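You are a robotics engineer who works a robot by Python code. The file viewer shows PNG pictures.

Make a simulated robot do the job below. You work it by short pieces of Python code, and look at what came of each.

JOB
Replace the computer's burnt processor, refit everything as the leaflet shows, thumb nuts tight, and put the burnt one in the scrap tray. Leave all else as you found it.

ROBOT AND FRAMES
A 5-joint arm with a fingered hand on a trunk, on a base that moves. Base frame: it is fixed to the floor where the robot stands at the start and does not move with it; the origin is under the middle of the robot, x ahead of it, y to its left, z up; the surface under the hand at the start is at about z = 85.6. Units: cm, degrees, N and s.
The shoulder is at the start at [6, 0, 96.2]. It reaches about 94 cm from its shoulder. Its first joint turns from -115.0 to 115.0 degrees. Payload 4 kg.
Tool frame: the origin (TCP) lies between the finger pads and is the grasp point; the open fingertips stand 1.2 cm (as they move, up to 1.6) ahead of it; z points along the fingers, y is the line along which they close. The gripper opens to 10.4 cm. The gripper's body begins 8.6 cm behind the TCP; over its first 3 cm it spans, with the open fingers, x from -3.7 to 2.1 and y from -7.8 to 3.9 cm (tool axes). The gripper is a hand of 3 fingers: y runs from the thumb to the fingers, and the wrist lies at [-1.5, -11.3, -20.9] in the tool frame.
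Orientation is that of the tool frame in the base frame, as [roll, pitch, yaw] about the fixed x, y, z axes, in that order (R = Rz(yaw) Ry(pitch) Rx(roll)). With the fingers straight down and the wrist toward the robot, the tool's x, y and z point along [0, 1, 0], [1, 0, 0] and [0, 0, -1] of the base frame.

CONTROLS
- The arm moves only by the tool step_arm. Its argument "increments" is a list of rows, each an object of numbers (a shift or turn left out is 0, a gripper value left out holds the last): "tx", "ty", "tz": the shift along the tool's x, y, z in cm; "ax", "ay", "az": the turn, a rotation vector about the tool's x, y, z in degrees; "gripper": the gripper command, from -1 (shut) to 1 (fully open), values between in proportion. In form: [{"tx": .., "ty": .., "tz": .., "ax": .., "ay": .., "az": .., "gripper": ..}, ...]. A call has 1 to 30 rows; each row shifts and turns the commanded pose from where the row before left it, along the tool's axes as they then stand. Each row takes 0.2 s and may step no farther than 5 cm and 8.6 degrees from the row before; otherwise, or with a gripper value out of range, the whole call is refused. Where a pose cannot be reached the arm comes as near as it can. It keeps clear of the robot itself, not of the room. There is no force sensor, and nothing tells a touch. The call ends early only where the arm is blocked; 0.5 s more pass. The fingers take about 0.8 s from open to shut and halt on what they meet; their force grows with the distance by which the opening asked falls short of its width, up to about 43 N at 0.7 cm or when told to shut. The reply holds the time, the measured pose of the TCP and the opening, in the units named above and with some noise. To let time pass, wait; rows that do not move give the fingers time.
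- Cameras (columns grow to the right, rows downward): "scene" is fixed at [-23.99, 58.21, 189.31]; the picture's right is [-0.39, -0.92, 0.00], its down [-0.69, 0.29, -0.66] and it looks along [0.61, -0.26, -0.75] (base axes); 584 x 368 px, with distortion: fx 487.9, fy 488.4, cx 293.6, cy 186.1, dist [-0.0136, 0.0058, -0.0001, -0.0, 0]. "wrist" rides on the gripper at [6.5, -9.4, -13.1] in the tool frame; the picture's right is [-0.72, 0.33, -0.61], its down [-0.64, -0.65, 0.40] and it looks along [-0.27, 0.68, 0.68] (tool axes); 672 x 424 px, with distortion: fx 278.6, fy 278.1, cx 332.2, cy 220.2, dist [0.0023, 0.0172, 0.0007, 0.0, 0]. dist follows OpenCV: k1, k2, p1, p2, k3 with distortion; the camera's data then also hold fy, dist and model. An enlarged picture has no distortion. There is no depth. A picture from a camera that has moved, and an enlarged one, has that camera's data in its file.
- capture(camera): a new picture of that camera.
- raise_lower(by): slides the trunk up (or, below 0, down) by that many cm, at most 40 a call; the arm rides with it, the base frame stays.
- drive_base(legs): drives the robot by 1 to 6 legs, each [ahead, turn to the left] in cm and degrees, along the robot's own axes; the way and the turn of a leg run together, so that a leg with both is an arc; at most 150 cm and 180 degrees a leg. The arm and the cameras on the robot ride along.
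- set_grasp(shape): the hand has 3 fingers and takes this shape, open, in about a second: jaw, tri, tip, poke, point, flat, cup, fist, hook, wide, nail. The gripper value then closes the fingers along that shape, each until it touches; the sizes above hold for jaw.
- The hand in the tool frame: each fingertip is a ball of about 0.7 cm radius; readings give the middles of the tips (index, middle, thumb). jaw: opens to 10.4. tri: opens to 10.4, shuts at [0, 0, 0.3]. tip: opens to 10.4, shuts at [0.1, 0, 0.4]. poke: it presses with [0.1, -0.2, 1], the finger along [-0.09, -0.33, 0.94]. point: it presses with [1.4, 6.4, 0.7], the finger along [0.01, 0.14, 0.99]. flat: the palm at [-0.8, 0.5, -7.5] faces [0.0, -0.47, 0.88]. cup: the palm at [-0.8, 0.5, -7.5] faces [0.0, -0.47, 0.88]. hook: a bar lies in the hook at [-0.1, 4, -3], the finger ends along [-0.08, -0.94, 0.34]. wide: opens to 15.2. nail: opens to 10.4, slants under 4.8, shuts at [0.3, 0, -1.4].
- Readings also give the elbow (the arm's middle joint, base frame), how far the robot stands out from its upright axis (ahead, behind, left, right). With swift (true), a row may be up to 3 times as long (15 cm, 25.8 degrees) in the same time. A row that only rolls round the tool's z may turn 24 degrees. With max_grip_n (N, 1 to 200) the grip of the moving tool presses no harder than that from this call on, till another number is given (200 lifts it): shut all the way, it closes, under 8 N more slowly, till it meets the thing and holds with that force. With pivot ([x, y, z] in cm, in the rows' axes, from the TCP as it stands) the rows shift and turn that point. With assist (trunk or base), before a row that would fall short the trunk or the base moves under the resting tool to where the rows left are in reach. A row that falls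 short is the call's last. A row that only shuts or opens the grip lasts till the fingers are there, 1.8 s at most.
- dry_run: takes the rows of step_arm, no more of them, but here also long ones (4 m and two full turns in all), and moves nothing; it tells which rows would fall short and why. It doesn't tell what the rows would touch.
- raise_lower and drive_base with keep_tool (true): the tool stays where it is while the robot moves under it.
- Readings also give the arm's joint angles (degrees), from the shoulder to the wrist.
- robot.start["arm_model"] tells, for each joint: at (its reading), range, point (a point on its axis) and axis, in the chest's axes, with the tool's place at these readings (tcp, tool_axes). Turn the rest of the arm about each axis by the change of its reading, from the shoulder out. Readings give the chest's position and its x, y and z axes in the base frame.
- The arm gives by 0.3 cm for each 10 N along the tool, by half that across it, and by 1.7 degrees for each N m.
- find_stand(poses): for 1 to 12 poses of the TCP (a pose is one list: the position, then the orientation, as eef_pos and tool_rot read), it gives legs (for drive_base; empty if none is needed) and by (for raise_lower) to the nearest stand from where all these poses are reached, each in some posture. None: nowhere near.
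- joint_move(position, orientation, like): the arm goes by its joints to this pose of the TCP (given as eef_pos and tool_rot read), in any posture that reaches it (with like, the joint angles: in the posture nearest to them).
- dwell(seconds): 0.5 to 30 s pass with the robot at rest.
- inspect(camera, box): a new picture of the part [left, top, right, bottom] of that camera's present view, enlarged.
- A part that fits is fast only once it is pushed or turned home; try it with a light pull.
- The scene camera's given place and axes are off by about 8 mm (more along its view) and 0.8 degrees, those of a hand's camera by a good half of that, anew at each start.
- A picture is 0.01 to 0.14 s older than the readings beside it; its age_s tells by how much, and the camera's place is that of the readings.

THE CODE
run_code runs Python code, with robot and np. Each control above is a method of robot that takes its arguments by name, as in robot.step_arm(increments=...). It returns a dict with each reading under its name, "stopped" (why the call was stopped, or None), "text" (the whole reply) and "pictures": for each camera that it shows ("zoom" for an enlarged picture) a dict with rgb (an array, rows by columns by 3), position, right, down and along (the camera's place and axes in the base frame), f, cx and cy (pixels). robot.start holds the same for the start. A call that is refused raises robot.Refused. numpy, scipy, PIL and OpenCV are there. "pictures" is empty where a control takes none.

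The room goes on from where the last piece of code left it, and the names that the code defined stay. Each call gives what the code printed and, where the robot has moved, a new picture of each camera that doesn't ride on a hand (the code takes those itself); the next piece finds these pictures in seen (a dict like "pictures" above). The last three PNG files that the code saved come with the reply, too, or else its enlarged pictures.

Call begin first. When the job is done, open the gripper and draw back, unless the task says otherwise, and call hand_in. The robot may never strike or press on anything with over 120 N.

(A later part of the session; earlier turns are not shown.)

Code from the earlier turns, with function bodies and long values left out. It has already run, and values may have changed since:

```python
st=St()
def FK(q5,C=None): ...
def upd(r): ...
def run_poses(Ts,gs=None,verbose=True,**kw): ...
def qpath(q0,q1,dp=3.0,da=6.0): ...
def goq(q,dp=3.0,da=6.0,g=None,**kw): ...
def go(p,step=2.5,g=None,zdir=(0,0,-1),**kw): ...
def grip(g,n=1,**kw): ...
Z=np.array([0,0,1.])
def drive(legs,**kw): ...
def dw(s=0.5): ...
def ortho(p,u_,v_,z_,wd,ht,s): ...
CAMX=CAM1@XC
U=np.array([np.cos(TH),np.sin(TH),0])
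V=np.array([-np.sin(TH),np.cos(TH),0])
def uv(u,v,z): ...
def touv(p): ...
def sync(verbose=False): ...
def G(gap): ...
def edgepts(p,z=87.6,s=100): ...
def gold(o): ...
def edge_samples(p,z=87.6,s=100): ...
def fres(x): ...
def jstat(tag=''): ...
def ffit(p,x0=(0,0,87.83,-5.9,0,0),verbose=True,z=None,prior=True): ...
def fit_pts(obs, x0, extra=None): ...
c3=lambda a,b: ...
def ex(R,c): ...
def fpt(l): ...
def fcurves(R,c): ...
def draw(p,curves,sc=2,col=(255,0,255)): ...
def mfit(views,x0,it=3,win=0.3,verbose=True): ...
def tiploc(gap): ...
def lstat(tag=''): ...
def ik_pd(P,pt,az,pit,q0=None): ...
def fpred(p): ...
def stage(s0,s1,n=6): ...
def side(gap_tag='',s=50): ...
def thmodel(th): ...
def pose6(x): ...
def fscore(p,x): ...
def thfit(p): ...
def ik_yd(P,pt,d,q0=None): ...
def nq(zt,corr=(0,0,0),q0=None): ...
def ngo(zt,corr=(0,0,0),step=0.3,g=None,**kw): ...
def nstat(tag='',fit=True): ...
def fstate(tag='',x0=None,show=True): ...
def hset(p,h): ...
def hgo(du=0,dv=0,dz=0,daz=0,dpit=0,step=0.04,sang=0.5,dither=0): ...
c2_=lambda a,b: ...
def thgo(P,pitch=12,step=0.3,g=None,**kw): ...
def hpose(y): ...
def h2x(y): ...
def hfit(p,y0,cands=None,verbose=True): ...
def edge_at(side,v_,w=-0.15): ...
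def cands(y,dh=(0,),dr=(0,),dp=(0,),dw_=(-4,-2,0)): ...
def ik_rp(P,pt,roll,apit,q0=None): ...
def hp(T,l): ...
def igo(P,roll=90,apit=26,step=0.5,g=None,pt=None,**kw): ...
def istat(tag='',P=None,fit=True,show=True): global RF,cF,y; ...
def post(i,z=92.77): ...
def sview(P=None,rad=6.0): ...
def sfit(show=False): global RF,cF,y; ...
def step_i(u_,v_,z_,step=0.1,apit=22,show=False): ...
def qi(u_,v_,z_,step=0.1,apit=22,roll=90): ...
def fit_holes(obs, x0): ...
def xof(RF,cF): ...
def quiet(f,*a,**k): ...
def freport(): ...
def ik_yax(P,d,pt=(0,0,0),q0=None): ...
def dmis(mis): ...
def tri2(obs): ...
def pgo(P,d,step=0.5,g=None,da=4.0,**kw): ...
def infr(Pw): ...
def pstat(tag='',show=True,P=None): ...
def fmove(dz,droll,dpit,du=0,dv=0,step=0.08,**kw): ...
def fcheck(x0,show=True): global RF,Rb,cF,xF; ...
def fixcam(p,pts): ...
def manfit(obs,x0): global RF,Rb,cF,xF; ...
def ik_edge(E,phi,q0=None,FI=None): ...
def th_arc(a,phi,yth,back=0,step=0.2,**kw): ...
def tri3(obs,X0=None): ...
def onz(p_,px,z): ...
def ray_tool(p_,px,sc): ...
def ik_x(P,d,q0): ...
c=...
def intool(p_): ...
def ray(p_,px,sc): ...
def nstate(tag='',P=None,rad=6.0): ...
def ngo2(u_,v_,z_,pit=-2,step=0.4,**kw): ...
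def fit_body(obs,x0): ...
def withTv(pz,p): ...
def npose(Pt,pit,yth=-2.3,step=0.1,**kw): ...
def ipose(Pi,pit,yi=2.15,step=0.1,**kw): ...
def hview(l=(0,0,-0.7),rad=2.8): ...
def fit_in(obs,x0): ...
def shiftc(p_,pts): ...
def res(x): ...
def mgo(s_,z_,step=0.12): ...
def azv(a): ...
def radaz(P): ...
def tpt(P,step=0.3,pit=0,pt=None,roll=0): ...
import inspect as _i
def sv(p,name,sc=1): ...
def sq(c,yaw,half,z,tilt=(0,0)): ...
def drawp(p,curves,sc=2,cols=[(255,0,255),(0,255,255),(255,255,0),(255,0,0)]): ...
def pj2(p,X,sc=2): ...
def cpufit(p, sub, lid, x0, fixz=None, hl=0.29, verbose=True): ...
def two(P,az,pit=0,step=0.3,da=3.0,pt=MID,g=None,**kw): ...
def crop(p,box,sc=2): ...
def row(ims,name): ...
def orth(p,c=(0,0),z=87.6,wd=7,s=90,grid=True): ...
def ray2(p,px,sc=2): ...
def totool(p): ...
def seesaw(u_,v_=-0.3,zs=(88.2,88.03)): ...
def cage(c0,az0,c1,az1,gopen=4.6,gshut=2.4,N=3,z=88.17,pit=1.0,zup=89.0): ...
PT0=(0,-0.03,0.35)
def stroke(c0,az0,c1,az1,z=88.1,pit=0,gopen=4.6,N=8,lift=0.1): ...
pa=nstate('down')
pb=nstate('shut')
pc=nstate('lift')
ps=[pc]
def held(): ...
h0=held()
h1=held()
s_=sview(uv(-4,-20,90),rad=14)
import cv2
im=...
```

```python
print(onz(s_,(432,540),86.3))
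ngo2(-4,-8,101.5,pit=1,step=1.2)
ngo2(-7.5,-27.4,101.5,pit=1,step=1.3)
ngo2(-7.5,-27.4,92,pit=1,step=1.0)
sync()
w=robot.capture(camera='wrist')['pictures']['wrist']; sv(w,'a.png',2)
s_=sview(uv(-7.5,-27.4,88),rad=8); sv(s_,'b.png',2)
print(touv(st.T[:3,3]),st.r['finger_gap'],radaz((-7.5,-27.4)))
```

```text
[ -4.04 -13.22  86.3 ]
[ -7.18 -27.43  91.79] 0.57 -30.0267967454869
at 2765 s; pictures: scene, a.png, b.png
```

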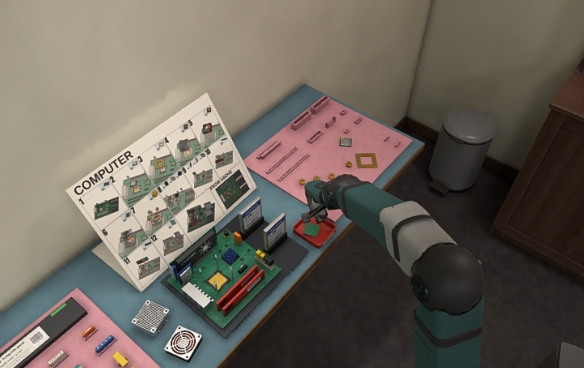

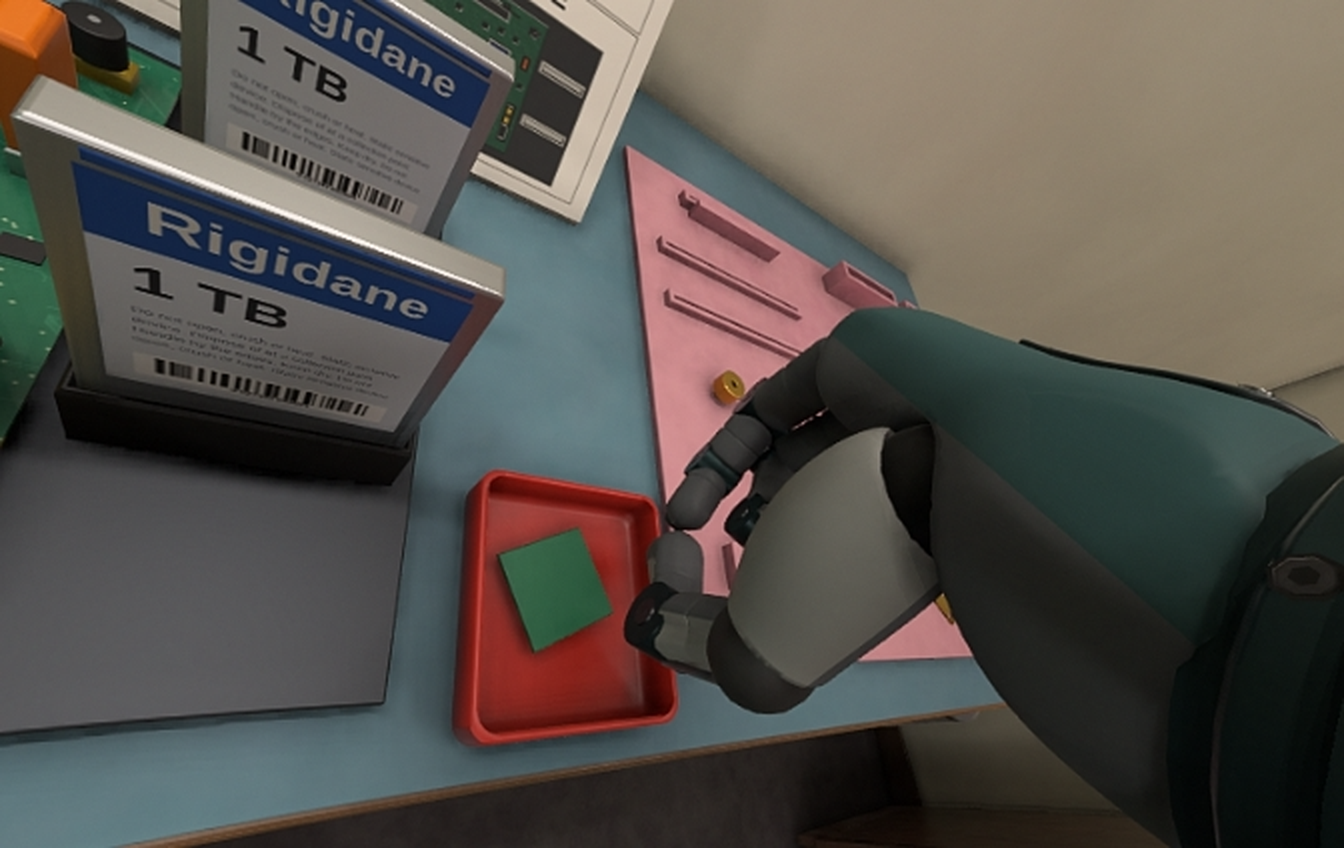

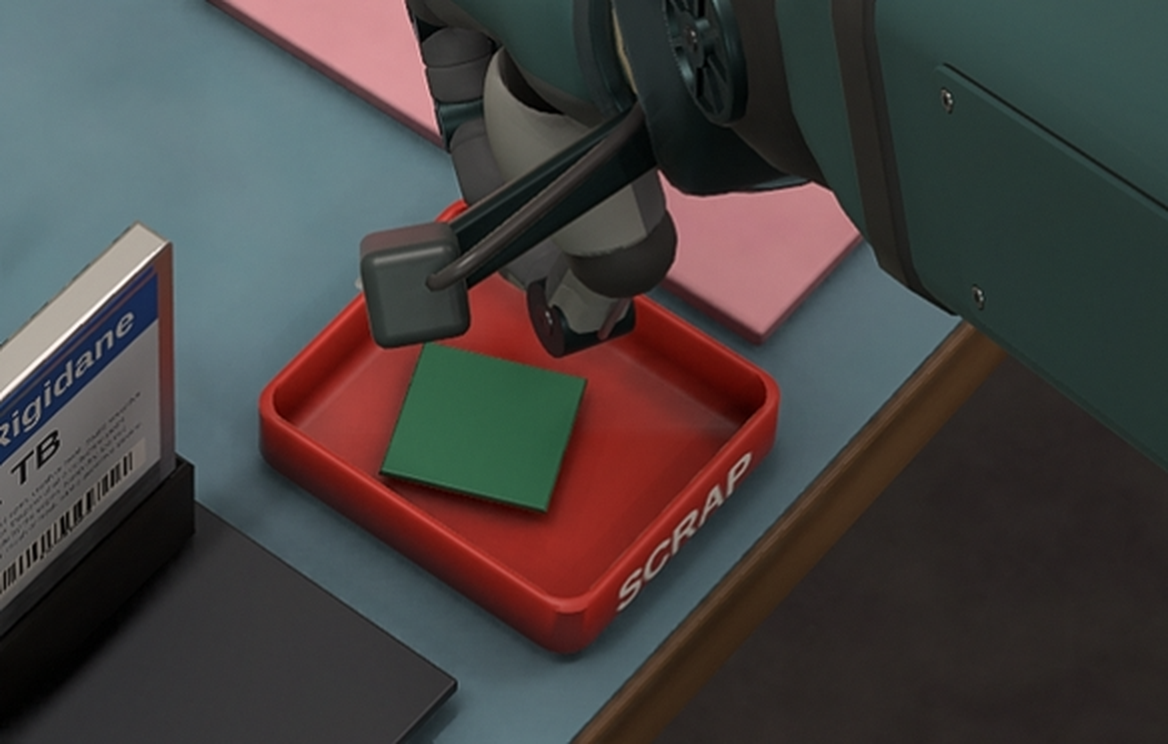

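```python
from scipy.ndimage import map_coordinates, gaussian_filter
from scipy.optimize import minimize
def setcam(p,T):
    q=dict(p); M=T@CAMX
    q['right'],q['down'],q['along'],q['position']=M[:3,0],M[:3,1],M[:3,2],M[:3,3]
    q['T']=T.copy()
    return q
def Tnow():
    T=st.Tc.copy(); T[:3,3]=0.5*(st.Tc[:3,3]+st.T[:3,3]); return T
def pjm(p,X):
    X=np.atleast_2d(X)-np.array(p['position']); z=X@np.array(p['along'])
    return np.stack([p['f']*(X@np.array(p['right']))/z+p['cx'],p['f']*(X@np.array(p['down']))/z+p['cy']],1)
def wzoom(P,rad=4.0,T=None):
    T=Tnow() if T is None else T
    M=T@CAMX; X=np.linalg.inv(M)@np.append(P,1)
    c=np.array([278.6*X[0]/X[2]+332.2,278.1*X[1]/X[2]+220.2]); h=max(278.6*rad/X[2],36); w=h*672/424
    x0=min(max(c[0]-w,0),672-2*w); y0=min(max(c[1]-h,0),424-2*h)
    p=robot.inspect(camera='wrist',box=[int(x0),int(y0),int(x0+2*w),int(y0+2*h)])['pictures']['zoom']
    return setcam(p,T)
def uvs(A):
    A=np.atleast_2d(A); o=uv(0,0,0)
    return o+A[:,:1]*U+A[:,1:2]*V+A[:,2:3]*Z
def sqfit(p,x0,half=1.865,zb=85.6,zt=85.74,feat='green',span=(0.6,10),verbose=True):
    im=p['rgb'].astype(float); s=im.sum(2)+30
    F=(im[...,1]-im[...,0])/s if feat=='green' else (im[...,1]-im[...,2])/s
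    F=gaussian_filter(F,0.8); cam=touv(np.array(p['position']))
    t=np.linspace(-0.92,0.92,25)*half
    def score(x,d):
        tot=0
        for k in range(4):
            a=np.radians(x[2]+90*k); n=np.array([np.cos(a),np.sin(a)]); e=np.array([-n[1],n[0]])
            z=zb if (cam[:2]-x[:2])@n>half else zt
            vals=[]
            for o in (-d,d):
                Q=x[:2]+n*(half+o)+t[:,None]*e
                px=pjm(p,uvs(np.c_[Q,np.full(len(t),z)]))
                vals.append(map_coordinates(F,[px[:,1],px[:,0]],order=1,mode='nearest'))
            tot+=np.clip(vals[0]-vals[1],-0.02,0.25).mean()
        return tot
    best=max(((score(np.array([x0[0]+a,x0[1]+b,x0[2]+c]),0.15),a,b,c) for a in np.linspace(-span[0],span[0],7) for b in np.linspace(-span[0],span[0],7) for c in np.linspace(-span[1],span[1],7)))
    x=np.array(x0,float)+best[1:]
    for d in (0.1,0.05):
        sc=np.array([1,1,25.])
        r_=minimize(lambda y:-score(x+y*sc,d),np.zeros(3),method='Nelder-Mead',options=dict(initial_simplex=np.vstack([np.zeros(3),np.eye(3)*0.08]),xatol=0.003,fatol=1e-5))
        x=x+r_.x*sc
    if verbose: print('sq',np.round(x,2),'score',round(-r_.fun,2))
    return x
go(uv(-7,-28,97),step=2.5,g=G(8))
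r=robot.set_grasp(shape='tip'); upd(r); st.g=1.0
go(uv(-3,-42,96),step=4)
go(uv(0,-52,94),step=3)
sync()
pw=wzoom(uv(6.3,-59.3,85.7),5)
xc=sqfit(pw,(6.3,-59.3,33),span=(1.0,10))
ps_=sview(uv(6.3,-59.3,85.7),rad=6)
sv(drawp(pw,[sq(xc[:2],xc[2],1.865,85.74)]),'a.png'); sv(drawp(ps_,[sq(xc[:2],xc[2],1.865,85.74)]),'b.png')
```

```text
t 2765.8 uvz [ -7.11 -28.05  96.9 ] err [-0.11 -0.05 -0.1 ] [-0.15 -0.26  0.03] gap 7.99 q [ 45.5  11.  103.2  28.5   0. ]
t 2768.4 uvz [ -3.16 -41.94  96.06] err [-0.16  0.06  0.06] [ 0.2   0.09 -0.19] gap 9.35 q [54.2 30.2 76.6 36.4  0.1]
t 2770.1 uvz [ -0.   -51.89  93.73] err [-0.    0.11 -0.27] [-0.07 -0.07  0.1 ] gap 9.35 q [58.5 49.9 47.  46.1  0. ]
sq [  5.56 -59.59  33.77] score 0.82
at 2773 s; pictures: scene, a.png, b.png
```

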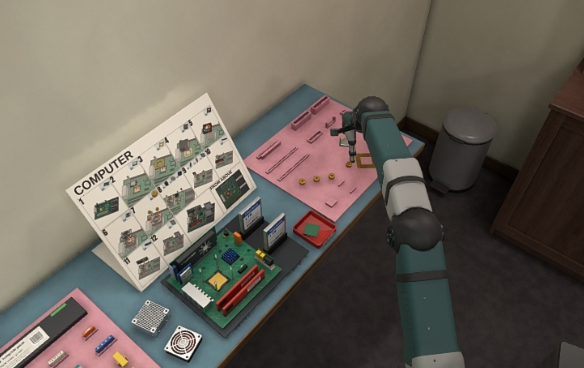

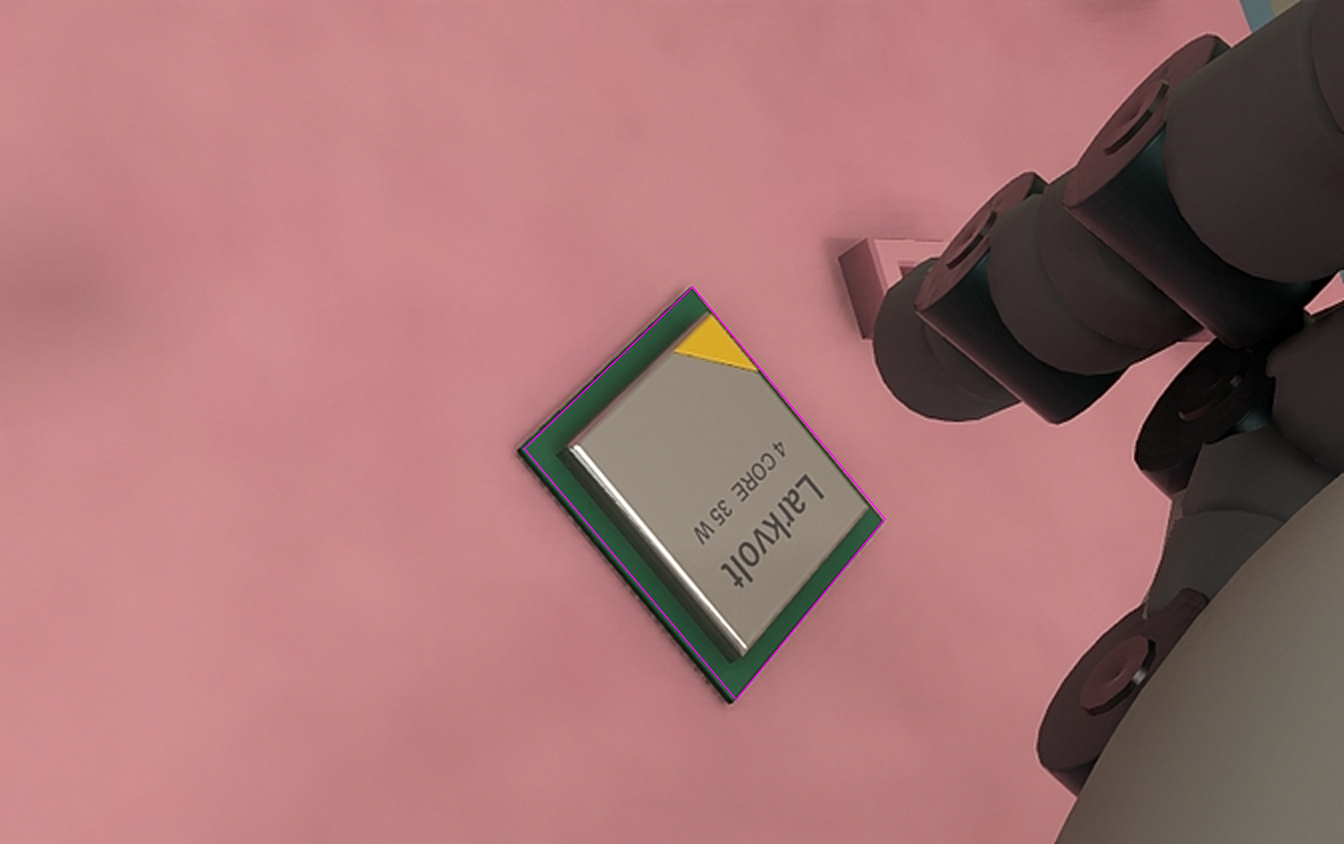

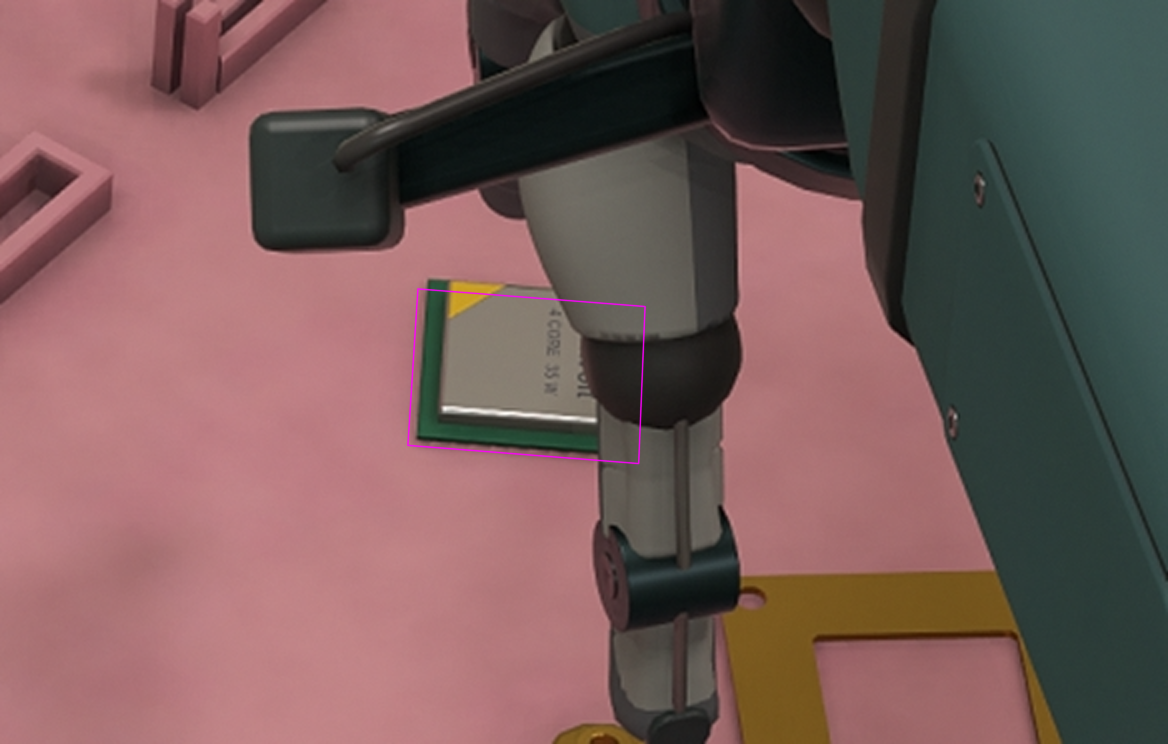

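```python
w=setcam(robot.capture(camera='wrist')['pictures']['wrist'],Tnow())
def omap(p,c,z,wd,s,step=5):
    im=np.ascontiguousarray(ortho(p,c[0],c[1],z,wd,wd,s)); n=im.shape[0]
    for u_ in np.arange(np.ceil((c[0]-wd/2)/step)*step,c[0]+wd/2,step):
        for v_ in np.arange(np.ceil((c[1]-wd/2)/step)*step,c[1]+wd/2,step):
            x=int(n/2-(v_-c[1])*s); y=int(n/2-(u_-c[0])*s)
            cv2.drawMarker(im,(x,y),(0,0,255),cv2.MARKER_CROSS,8,1); cv2.putText(im,'%g,%g'%(u_,v_),(x+2,y-3),0,0.35,(0,0,160),1)
    return im
sv(omap(w,(3,-52),85.6,34,28),'a.png')
```

```text
at 2775 s; pictures: a.png
```

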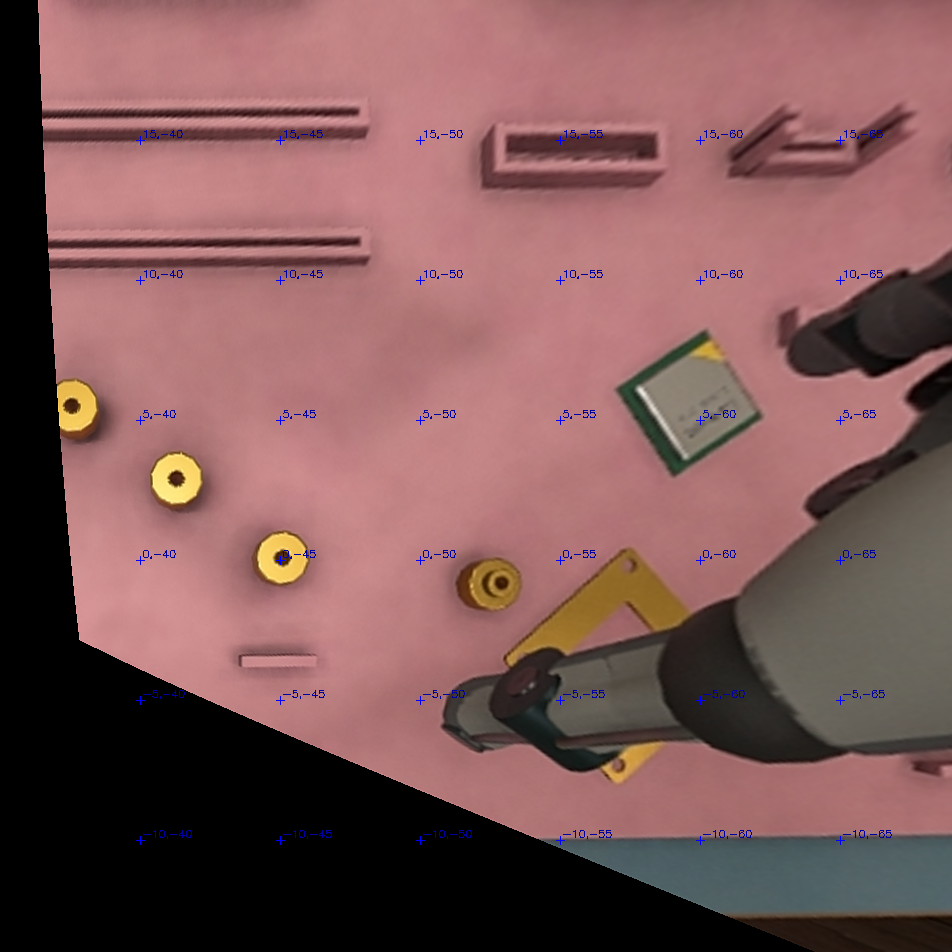

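```python
SH=np.array([-55.76,-1.34])
def atD(P,D): 
    d=np.array(P[:2])-SH; return SH+d/np.linalg.norm(d)*D
c=xc[:2]; az=radaz(tuple(c*0+atD(c,80))); print(az)
cT=c-2.3*np.array([np.cos(np.radians(az)),np.sin(np.radians(az))]); print(cT,np.linalg.norm(cT-SH))
two((cT[0],cT[1],89.5),az,pit=2.5,step=1.5,g=G(8.6),pt=PT0)
sync()
two((cT[0],cT[1],87.2),az,pit=1,step=0.5,pt=PT0)
print(st.r['fingertips'])
w=setcam(robot.capture(camera='wrist')['pictures']['wrist'],Tnow())
pw=wzoom(uv(c[0],c[1],85.7),5)
xc=sqfit(pw,xc)
for t in st.r['fingertips']: print(hp(Tnow(),t))
sv(w,'a.png',2)
```

```text
Traceback (most recent call last):
  File "code294", line 4, in <module>
    c=xc[:2]; az=radaz(tuple(c*0+atD(c,80))); print(az)
                 ~~~~~^^^^^^^^^^^^^^^^^^^^^^
  File "code248", line 5, in radaz
    q=ik_rp(uv(P[0],P[1],90),np.zeros(3),0,37); y_=BM.T@FK(q)[:3,1]; return np.degrees(np.arctan2(y_[1],y_[0]))
  File "code183", line 10, in ik_rp
    s=least_squares(res,q0[:4]); assert s.cost<1e-4,s.cost
                                        ^^^^^^^^^^^
AssertionError: 0.02226006546933117
at 2775 s; pictures: none, as the robot has not moved
```

```python
print(atD(c,80), touv(np.array(st.r['chest_position'])) if 'chest_position' in st.r else st.r.keys())
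for j in robot.start['arm_model']['joints'] if isinstance(robot.start['arm_model'],dict) and 'joints' in robot.start['arm_model'] else robot.start['arm_model']: print(j)
for D in (77,78,79,80,81,82,83):
    P=atD(c,D); out=[]
    for pit in (0,2,4,6,8):
        try:
            q=ik_rp(uv(P[0],P[1],86.8),np.zeros(3),0,37+pit); out.append(round(q[2],0))
        except AssertionError: out.append(None)
    print(D,out)
```

```text
[  2.24 -56.44] dict_keys(['stopped', 'text', 'time', 'eef_pos', 'tool_rot', 'finger_gap', 'shape', 'fingertips', 'joint angles', 'elbow', "joints allow a turn about the tool's z of", 'trunk travel left (down, up)', 'robot x, y, heading', 'stands out', 'chest position', 'chest axes', 'pictures'])
at
range
point
axis
slides
tcp
tool_axes
77 [np.float64(47.0), np.float64(51.0), np.float64(55.0), np.float64(58.0), np.float64(61.0)]
78 [np.float64(41.0), np.float64(46.0), np.float64(50.0), np.float64(54.0), np.float64(57.0)]
79 [np.float64(34.0), np.float64(40.0), np.float64(45.0), np.float64(49.0), np.float64(53.0)]
80 [np.float64(22.0), np.float64(32.0), np.float64(38.0), np.float64(43.0), np.float64(48.0)]
81 [None, np.float64(16.0), np.float64(30.0), np.float64(37.0), np.float64(42.0)]
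82 [None, None, None, np.float64(27.0), np.float64(35.0)]
83 [None, None, None, None, np.float64(23.0)]
at 2775 s; pictures: none, as the robot has not moved
```

```python
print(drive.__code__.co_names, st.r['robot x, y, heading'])
BASE0=list(st.r['robot x, y, heading']); CH0=np.array(st.r['chest position'])
drive([[8,0]])
sync()
print(st.r['robot x, y, heading'],st.r['chest position'],touv(st.T[:3,3]),touv(st.Tc[:3,3]))
dch=np.array(st.r['chest position'])-CH0; SH0=SH.copy(); SH=SH0+np.array([dch@U,dch@V]); print(SH,np.linalg.norm(xc[:2]-SH))
pw=wzoom(uv(5.56,-59.6,85.7),5)
x2=sqfit(pw,xc)
sv(drawp(pw,[sq(x2[:2],x2[2],1.865,85.74)]),'a.png')
```

```text
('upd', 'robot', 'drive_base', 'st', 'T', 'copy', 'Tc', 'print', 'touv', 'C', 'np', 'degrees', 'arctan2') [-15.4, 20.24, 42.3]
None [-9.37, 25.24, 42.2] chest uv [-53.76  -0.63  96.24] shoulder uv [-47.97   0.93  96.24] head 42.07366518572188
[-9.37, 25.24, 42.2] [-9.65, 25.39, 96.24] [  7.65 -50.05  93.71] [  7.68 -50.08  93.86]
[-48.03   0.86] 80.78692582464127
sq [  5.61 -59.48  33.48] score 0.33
at 2781 s; pictures: scene, a.png
```

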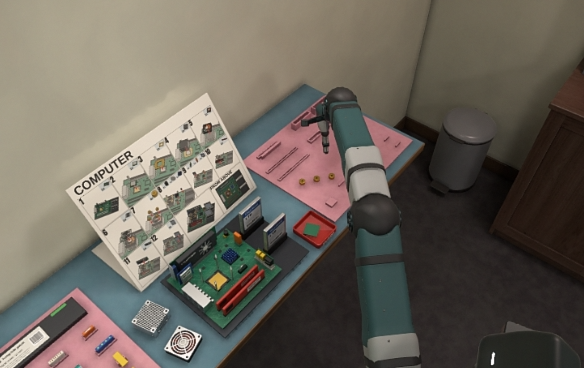

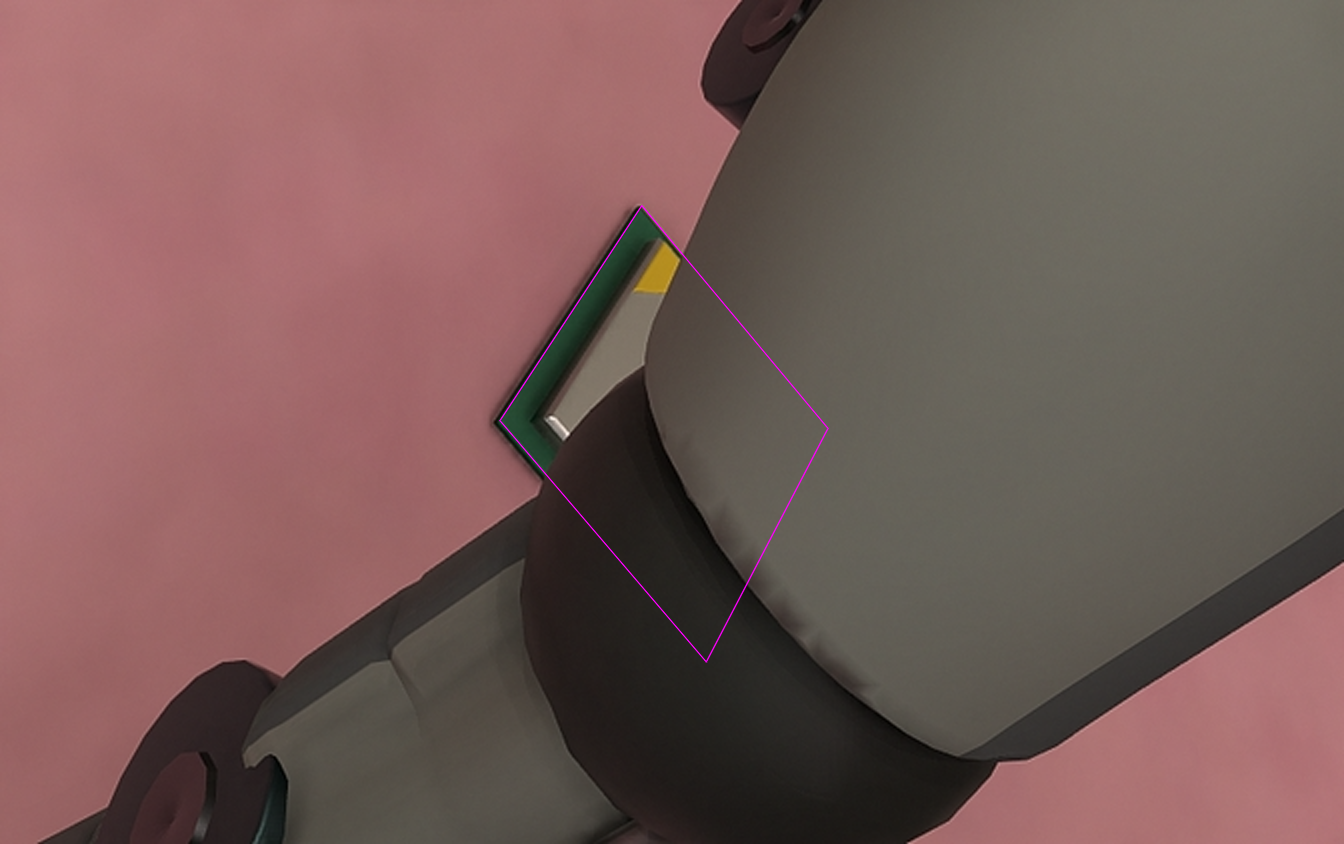

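```python
c=0.5*(xc[:2]+x2[:2]); az=-54
cT=c-1.7*np.array([np.cos(np.radians(az)),np.sin(np.radians(az))]); print(cT,np.linalg.norm(cT-SH))
two((cT[0],cT[1],90),az,pit=1.5,step=2.0,g=G(7.8),pt=PT0)
sync()
two((cT[0],cT[1],87.2),az,pit=0,step=0.6,pt=PT0)
pw=wzoom(uv(c[0],c[1],85.7),5)
xc=sqfit(pw,xc)
for t in st.r['fingertips']: print(hp(Tnow(),t))
sv(drawp(pw,[sq(xc[:2],xc[2],1.865,85.74)]),'a.png')
```

```text
[  4.58 -58.16] 79.06790234872975
t 2784.5 uvz [  4.57 -58.06  90.15] err [-0.01  0.13 -0.2 ] [ 0.01 -0.17  0.04] gap 8.2 q [64.7 60.1 34.6 46.6  5.5]
t 2786.0 uvz [  4.71 -58.1   87.66] err [0.12 0.09 0.11] [-0.23 -0.2   0.01] gap 7.79 q [64.7 62.2 34.6 45.9  5.4]
sq [  5.6  -59.6   33.61] score 0.89
[  7.36 -61.91  87.17]
[  3.43 -58.57  92.17]
[  1.93 -54.3   87.32]
at 2786 s; pictures: scene, a.png
```

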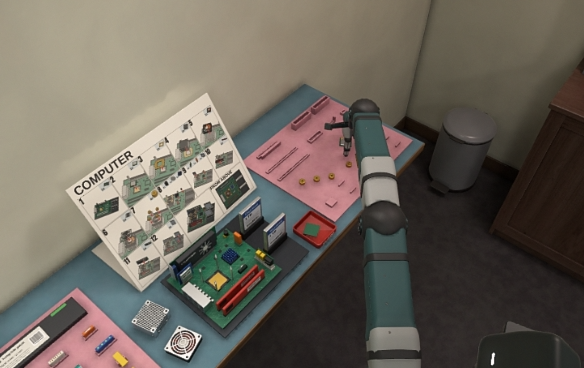

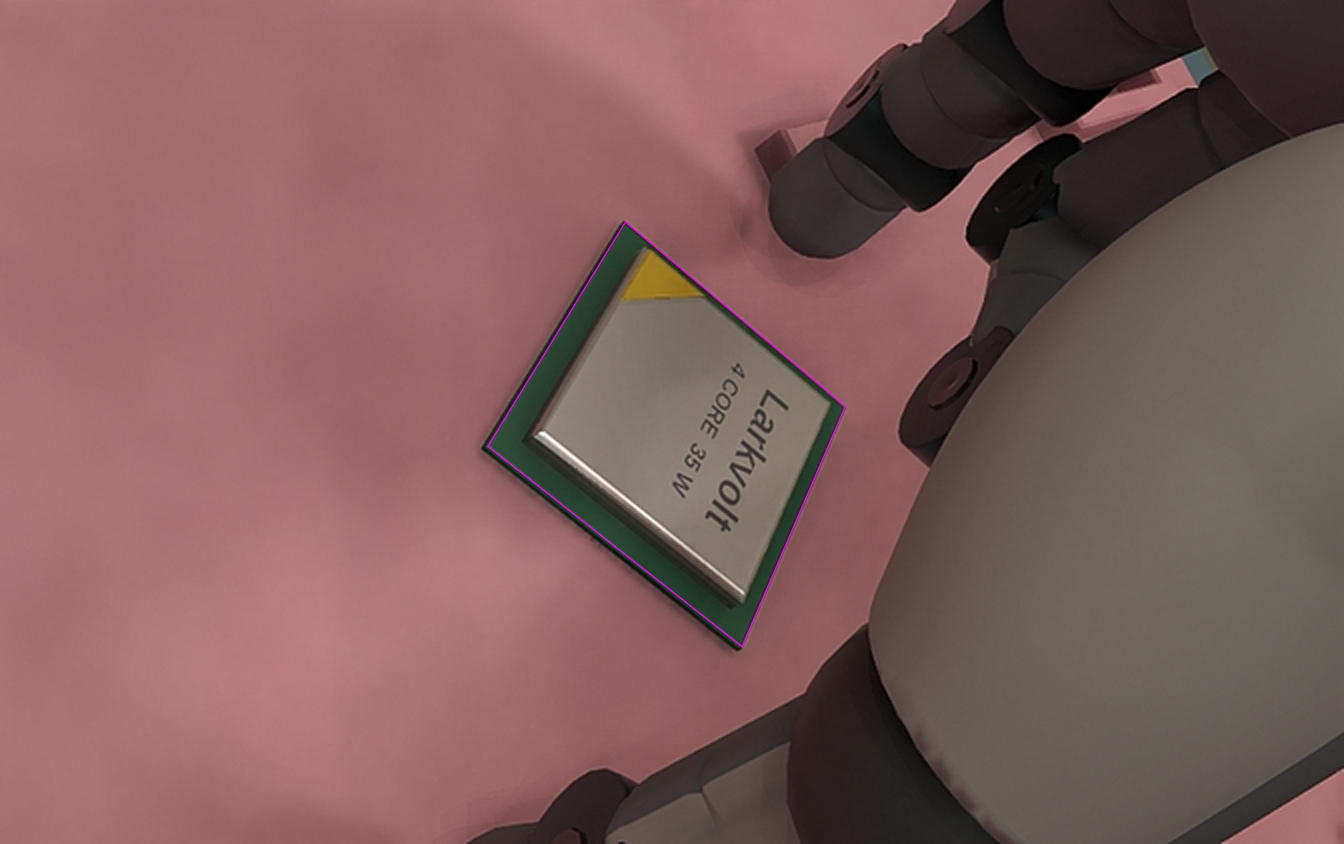

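```python
def mlook(x0,span=(0.6,10),rad=4.5):
    pw=wzoom(uv(x0[0],x0[1],85.7),rad); x=sqfit(pw,x0,span=span)
    return x,drawp(pw,[sq(x[:2],x[2],1.865,85.74)],sc=1)
two((cT[0]-0.05,cT[1],86.52),-55,pit=0,step=0.2,pt=PT0)
for gp in (6.5,5.5,4.5,3.6): grip(G(gp),1,max_grip_n=3)
grip(G(2.0),2,max_grip_n=3); dw(0.5)
print(st.r['fingertips'])
xc,im=mlook((cT[0],cT[1],33.6))
sv(im,'a.png',1.5)
```

```text
t 2787.2 uvz [  4.5  -58.15  86.91] err [-0.03  0.05  0.04] [-0.15 -0.13  0.12] gap 7.79 q [64.8 61.9 36.4 44.4  6.4]
t 2788.1 uvz [  4.52 -58.16  86.86] err [-0.01  0.04 -0.01] [-0.15 -0.13  0.12] gap 6.6 q [64.8 61.9 36.3 44.4  6.4]
t 2789.3 uvz [  4.52 -58.16  86.86] err [-0.01  0.04 -0.01] [-0.15 -0.13  0.12] gap 5.43 q [64.8 61.9 36.3 44.4  6.4]
t 2790.4 uvz [  4.52 -58.16  86.86] err [-0.01  0.04 -0.01] [-0.15 -0.13  0.12] gap 4.38 q [64.8 61.9 36.3 44.4  6.4]
t 2791.7 uvz [  4.52 -58.16  86.86] err [-0.01  0.04 -0.01] [-0.15 -0.13  0.12] gap 3.65 q [64.8 61.9 36.3 44.4  6.4]
t 2793.1 uvz [  4.45 -58.14  86.95] err [-0.08  0.05  0.08] [-0.23 -0.19  0.11] gap 2.34 q [64.8 61.9 36.2 44.5  6.4]
[[0.07, 1.73, 0.38], [-1.01, -0.33, -5.26], [0.02, -1.4, 0.24]]
sq [  4.71 -58.12  32.02] score 0.57
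at 2794 s; pictures: scene, a.png
```

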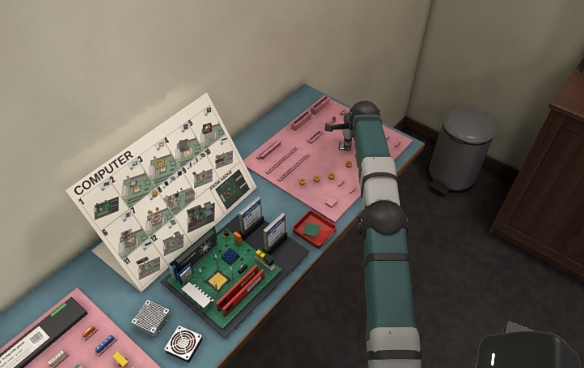

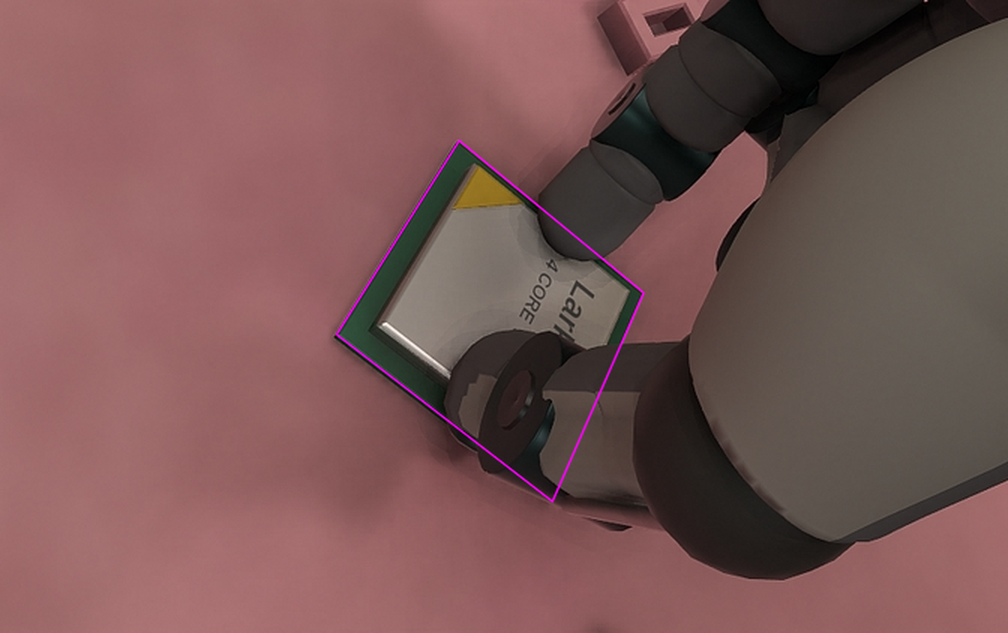

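```python
two((5.5,-52,86.55),-45,pit=0,step=0.5,da=2,pt=PT0)
xa,ia=mlook((5.5,-52,42))
two((5.5,-52,86.6),-19,pit=0,step=0.3,da=2.5,pt=PT0)
xb,ib=mlook((5.5,-52,68))
grip(G(5.0),2)
two((5.5,-52,88.0),-22,pit=0,step=0.5,pt=PT0)
two((5.5,-52,88.0),-55,pit=0,step=0.5,da=6,pt=PT0)
xc,ic=mlook(xb)
row([ia,ib],'a.png'); sv(ic,'b.png',1.5)
```

```text
t 2796.8 uvz [  5.53 -51.91  86.99] err [0.01 0.11 0.09] [-0.15 -0.55 -0.07] gap 2.19 q [60.7 51.1 55.9 35.6 -0.7]
sq [  5.61 -52.11  40.97] score 0.56
t 2800.1 uvz [  5.6  -51.78  87.01] err [0.03 0.11 0.08] [-0.08 -0.17  0.1 ] gap 2.19 q [ 59.1  48.3  62.4  27.6 -32. ]
sq [  5.67 -52.18  53.38] score 0.56
t 2801.6 uvz [  5.64 -51.77  86.86] err [ 0.07  0.13 -0.07] [ 0.05  0.18 -0.04] gap 4.93 q [ 59.1  48.5  62.2  27.8 -32.1]
t 2802.8 uvz [  5.42 -51.75  88.23] err [-0.15  0.16 -0.1 ] [-0.04 -0.09  0.16] gap 4.94 q [ 59.3  48.1  59.9  31.2 -28.5]
t 2804.6 uvz [  5.31 -51.81  88.22] err [-0.18  0.24 -0.13] [ 0.02 -0.21 -0.08] gap 4.93 q [61.4 49.1 57.8 35.4 11.2]
sq [  5.66 -52.14  53.81] score 0.82
at 2805 s; pictures: scene, a.png, b.png
```

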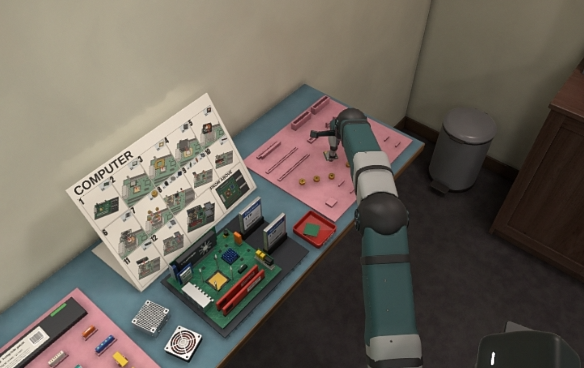

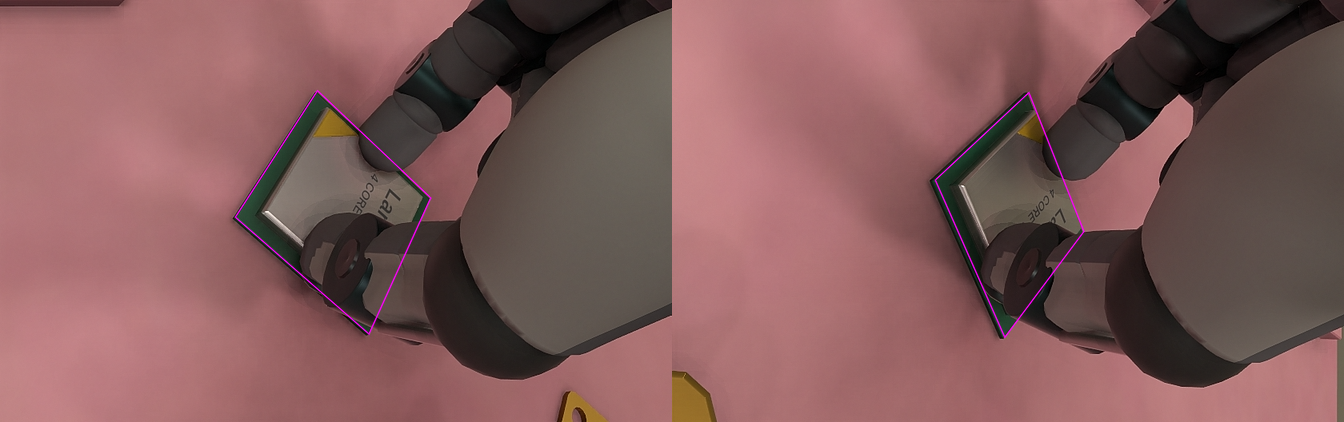

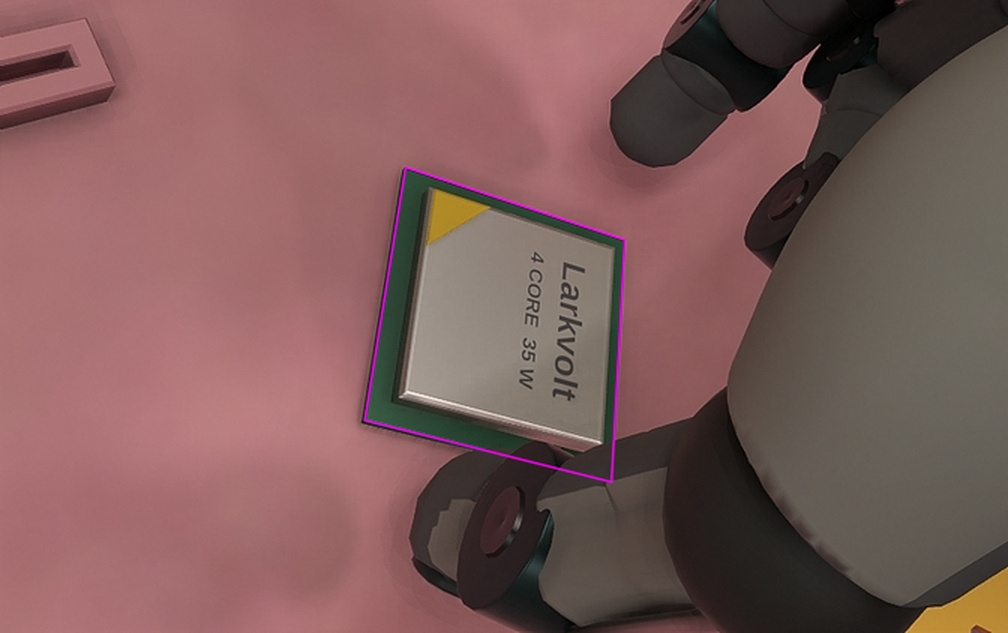

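```python
TH6=(0,-3.8,0.33)
def d2(a): return np.array([np.cos(np.radians(a)),np.sin(np.radians(a))])
def R2(a): c_,s_=d2(a); return np.array([[c_,-s_],[s_,c_]])
def qpose(P,az,pit,pt,q0=None):
    d=azv(az)*np.cos(np.radians(pit))+Z*np.sin(np.radians(pit))
    return ik_yax(uv(*P),d,pt=pt,q0=st.q if q0 is None else q0)
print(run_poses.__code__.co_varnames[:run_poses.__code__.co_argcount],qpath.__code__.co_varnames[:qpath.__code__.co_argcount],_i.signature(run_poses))
def follow(Ps,az,pit,pt,g=None,**kw):
    q=st.q; Ts=[]
    for i,P in enumerate(Ps):
        q=qpose(P,az[i] if np.ndim(az) else az,pit[i] if np.ndim(pit) else pit,pt,q); Ts.append(FK(q))
    return Ts
import dis
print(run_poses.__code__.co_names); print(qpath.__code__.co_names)
dis.dis(goq)
```

```text
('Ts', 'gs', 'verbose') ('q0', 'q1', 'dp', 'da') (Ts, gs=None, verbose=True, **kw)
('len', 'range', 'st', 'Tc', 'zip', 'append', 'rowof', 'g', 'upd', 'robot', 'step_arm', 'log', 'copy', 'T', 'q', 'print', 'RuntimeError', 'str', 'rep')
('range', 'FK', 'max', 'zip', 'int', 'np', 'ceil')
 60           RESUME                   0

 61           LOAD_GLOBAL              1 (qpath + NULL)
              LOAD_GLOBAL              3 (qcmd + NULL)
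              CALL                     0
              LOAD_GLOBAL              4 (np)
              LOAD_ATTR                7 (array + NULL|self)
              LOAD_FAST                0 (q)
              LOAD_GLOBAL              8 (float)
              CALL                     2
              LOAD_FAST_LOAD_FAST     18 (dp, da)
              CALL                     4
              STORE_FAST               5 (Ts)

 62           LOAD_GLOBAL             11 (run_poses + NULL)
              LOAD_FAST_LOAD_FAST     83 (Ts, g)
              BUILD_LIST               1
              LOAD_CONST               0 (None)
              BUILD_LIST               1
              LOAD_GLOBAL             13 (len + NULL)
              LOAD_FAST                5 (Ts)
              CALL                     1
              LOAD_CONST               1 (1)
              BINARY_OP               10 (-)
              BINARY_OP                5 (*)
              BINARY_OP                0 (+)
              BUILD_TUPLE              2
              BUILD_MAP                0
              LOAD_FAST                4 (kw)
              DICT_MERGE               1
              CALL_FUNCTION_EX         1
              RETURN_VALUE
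at 2805 s; pictures: none, as the robot has not moved
```

```python
def arcpush(x,k,dth,lev=1.0,off=2.15,rho2=2.3,z=86.53,az=-46,first=True):
    # push on the edge whose outward normal is x[2]+90k, turning CCW (dth>0) or CW
    sg=np.sign(dth); n=-d2(x[2]+90*k); l=np.array([-n[1],n[0]])
    c=np.array(x[:2]); IC=c+sg*l*rho2/lev; p0=c-n*off-sg*l*lev
    if first:
        ps=p0-n*0.6
        two((ps[0],ps[1],87.5),az,pit=3,step=0.8,da=5,pt=TH6,g=G(6))
        two((ps[0],ps[1],z),az,pit=3,step=0.3,pt=TH6)
    nn=int(abs(dth)/4)+1
    Ps=[(*p0,z)]+[(*(IC+R2(dth*(i+1)/nn)@(p0-IC)),z) for i in range(nn)]
    run_poses(follow(Ps,az,3,TH6))
    cn=IC+R2(dth)@(c-IC)
    print('expect',np.round(cn,2),x[2]+dth)
    return mlook((cn[0],cn[1],x[2]+dth),span=(0.8,16))
sync()
xa,ia=arcpush(xc,1,28)
sv(ia,'a.png',1.5)
```

```text
t 2805.7 uvz [  5.42 -53.83  88.12] err [-0.06  0.21  0.09] [ 0.05 -0.05 -0.04] gap 5.72 q [61.9 51.6 54.2 34.3 -0.9]
t 2807.4 uvz [  5.42 -54.    87.08] err [-0.06  0.04  0.02] [-0.1   0.11  0.06] gap 5.72 q [61.9 52.2 54.7 33.1 -1.1]
t 2809.6 uvz [  6.99 -55.9   87.05] err [-0.06  0.06 -0.01] [ 0.04  0.11 -0.03] gap 5.72 q [62.  59.4 41.3 39.3 -1.2]
expect [  6.69 -52.56] 81.80740223927097
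sq [  6.76 -52.73  68.6 ] score 0.88
at 2810 s; pictures: scene, a.png
```

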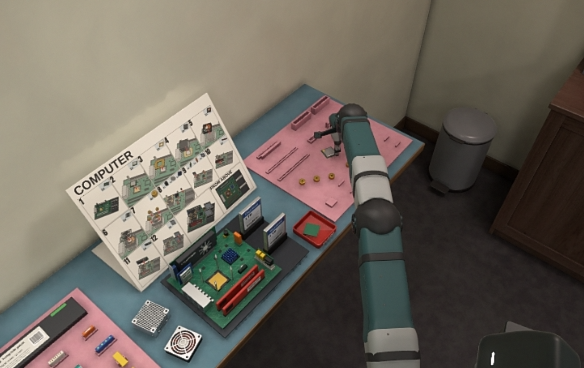

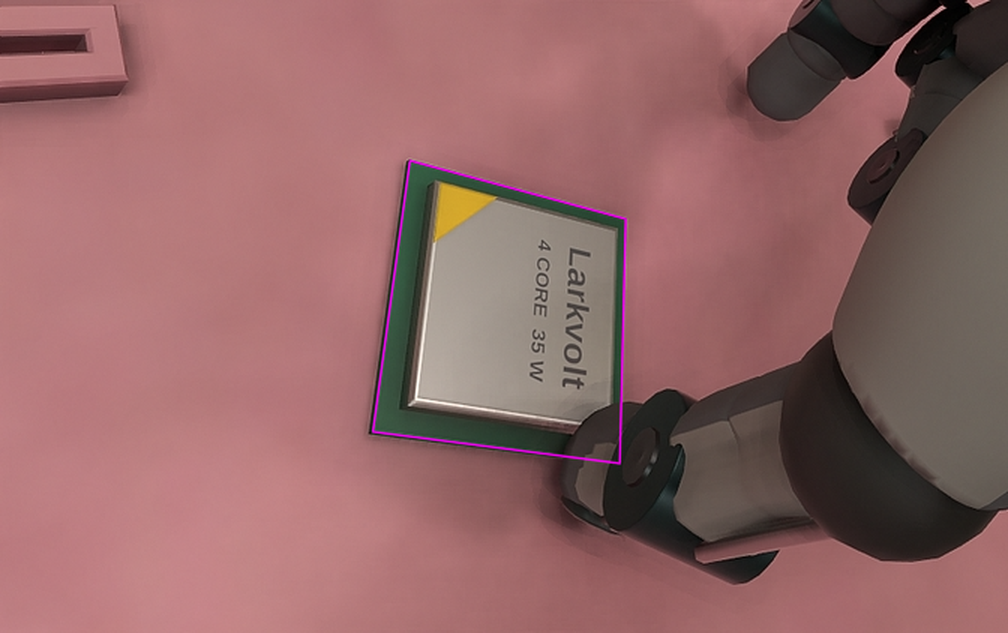

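```python
def arcpush(x,k,dth,who,lev=1.2,off=2.1,rho2=4.3,z=86.53,az=-46,gap=4.7):
    pt=(0,gap/2+0.72,0.38) if who=='i' else (0,-gap/2-0.75,0.33); pit=-1.0 if who=='i' else 2.0
    sg=np.sign(dth); n=-d2(x[2]+90*k); l=np.array([-n[1],n[0]])
    c=np.array(x[:2]); IC=c+sg*l*rho2/lev; p0=c-n*off-sg*l*lev
    ps=p0-n*0.6
    cur=hp(st.Tc,pt); 
    two((cur[0],cur[1],87.7),az,pit=pit,step=0.8,da=5,pt=pt,verbose=False)
    two((ps[0],ps[1],87.6),az,pit=pit,step=1.2,da=5,pt=pt,g=G(gap),verbose=False)
    two((ps[0],ps[1],z),az,pit=pit,step=0.3,pt=pt,verbose=False)
    nn=int(abs(dth)/3.5)+1
    Ps=[(*p0,z)]+[(*(IC+R2(dth*(i+1)/nn)@(p0-IC)),z) for i in range(nn)]
    Ps.append((*(np.array(Ps[-1][:2])-R2(dth)@n*0.3),z+0.4))
    run_poses(follow(Ps,az,pit,pt))
    cn=IC+R2(dth)@(c-IC)
    print('expect',np.round(cn,2),x[2]+dth)
    return mlook((cn[0],cn[1],x[2]+dth),span=(0.8,16))
cur=hp(st.Tc,TH6); two((cur[0]-0.3,cur[1]+0.1,86.9),-46,pit=3,step=0.4,pt=TH6)
xb,ib=arcpush(xa,3,34,'i')
sv(ib,'a.png',1.5)
```

```text
t 2810.3 uvz [  6.81 -55.89  87.48] err [ 0.07 -0.03  0.05] [ 0.03 -0.03 -0.13] gap 5.72 q [62.1 58.6 42.2 39.2 -1.3]
t 2816.6 uvz [  4.52 -48.72  87.41] err [-0.1  -0.04  0.05] [-0.05  0.05  0.05] gap 4.62 q [59.7 45.2 65.5 33.4  1.7]
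expect [  4.67 -52.57] 102.59700002583692
sq [  4.52 -51.83  78.93] score 0.53
at 2817 s; pictures: scene, a.png
```

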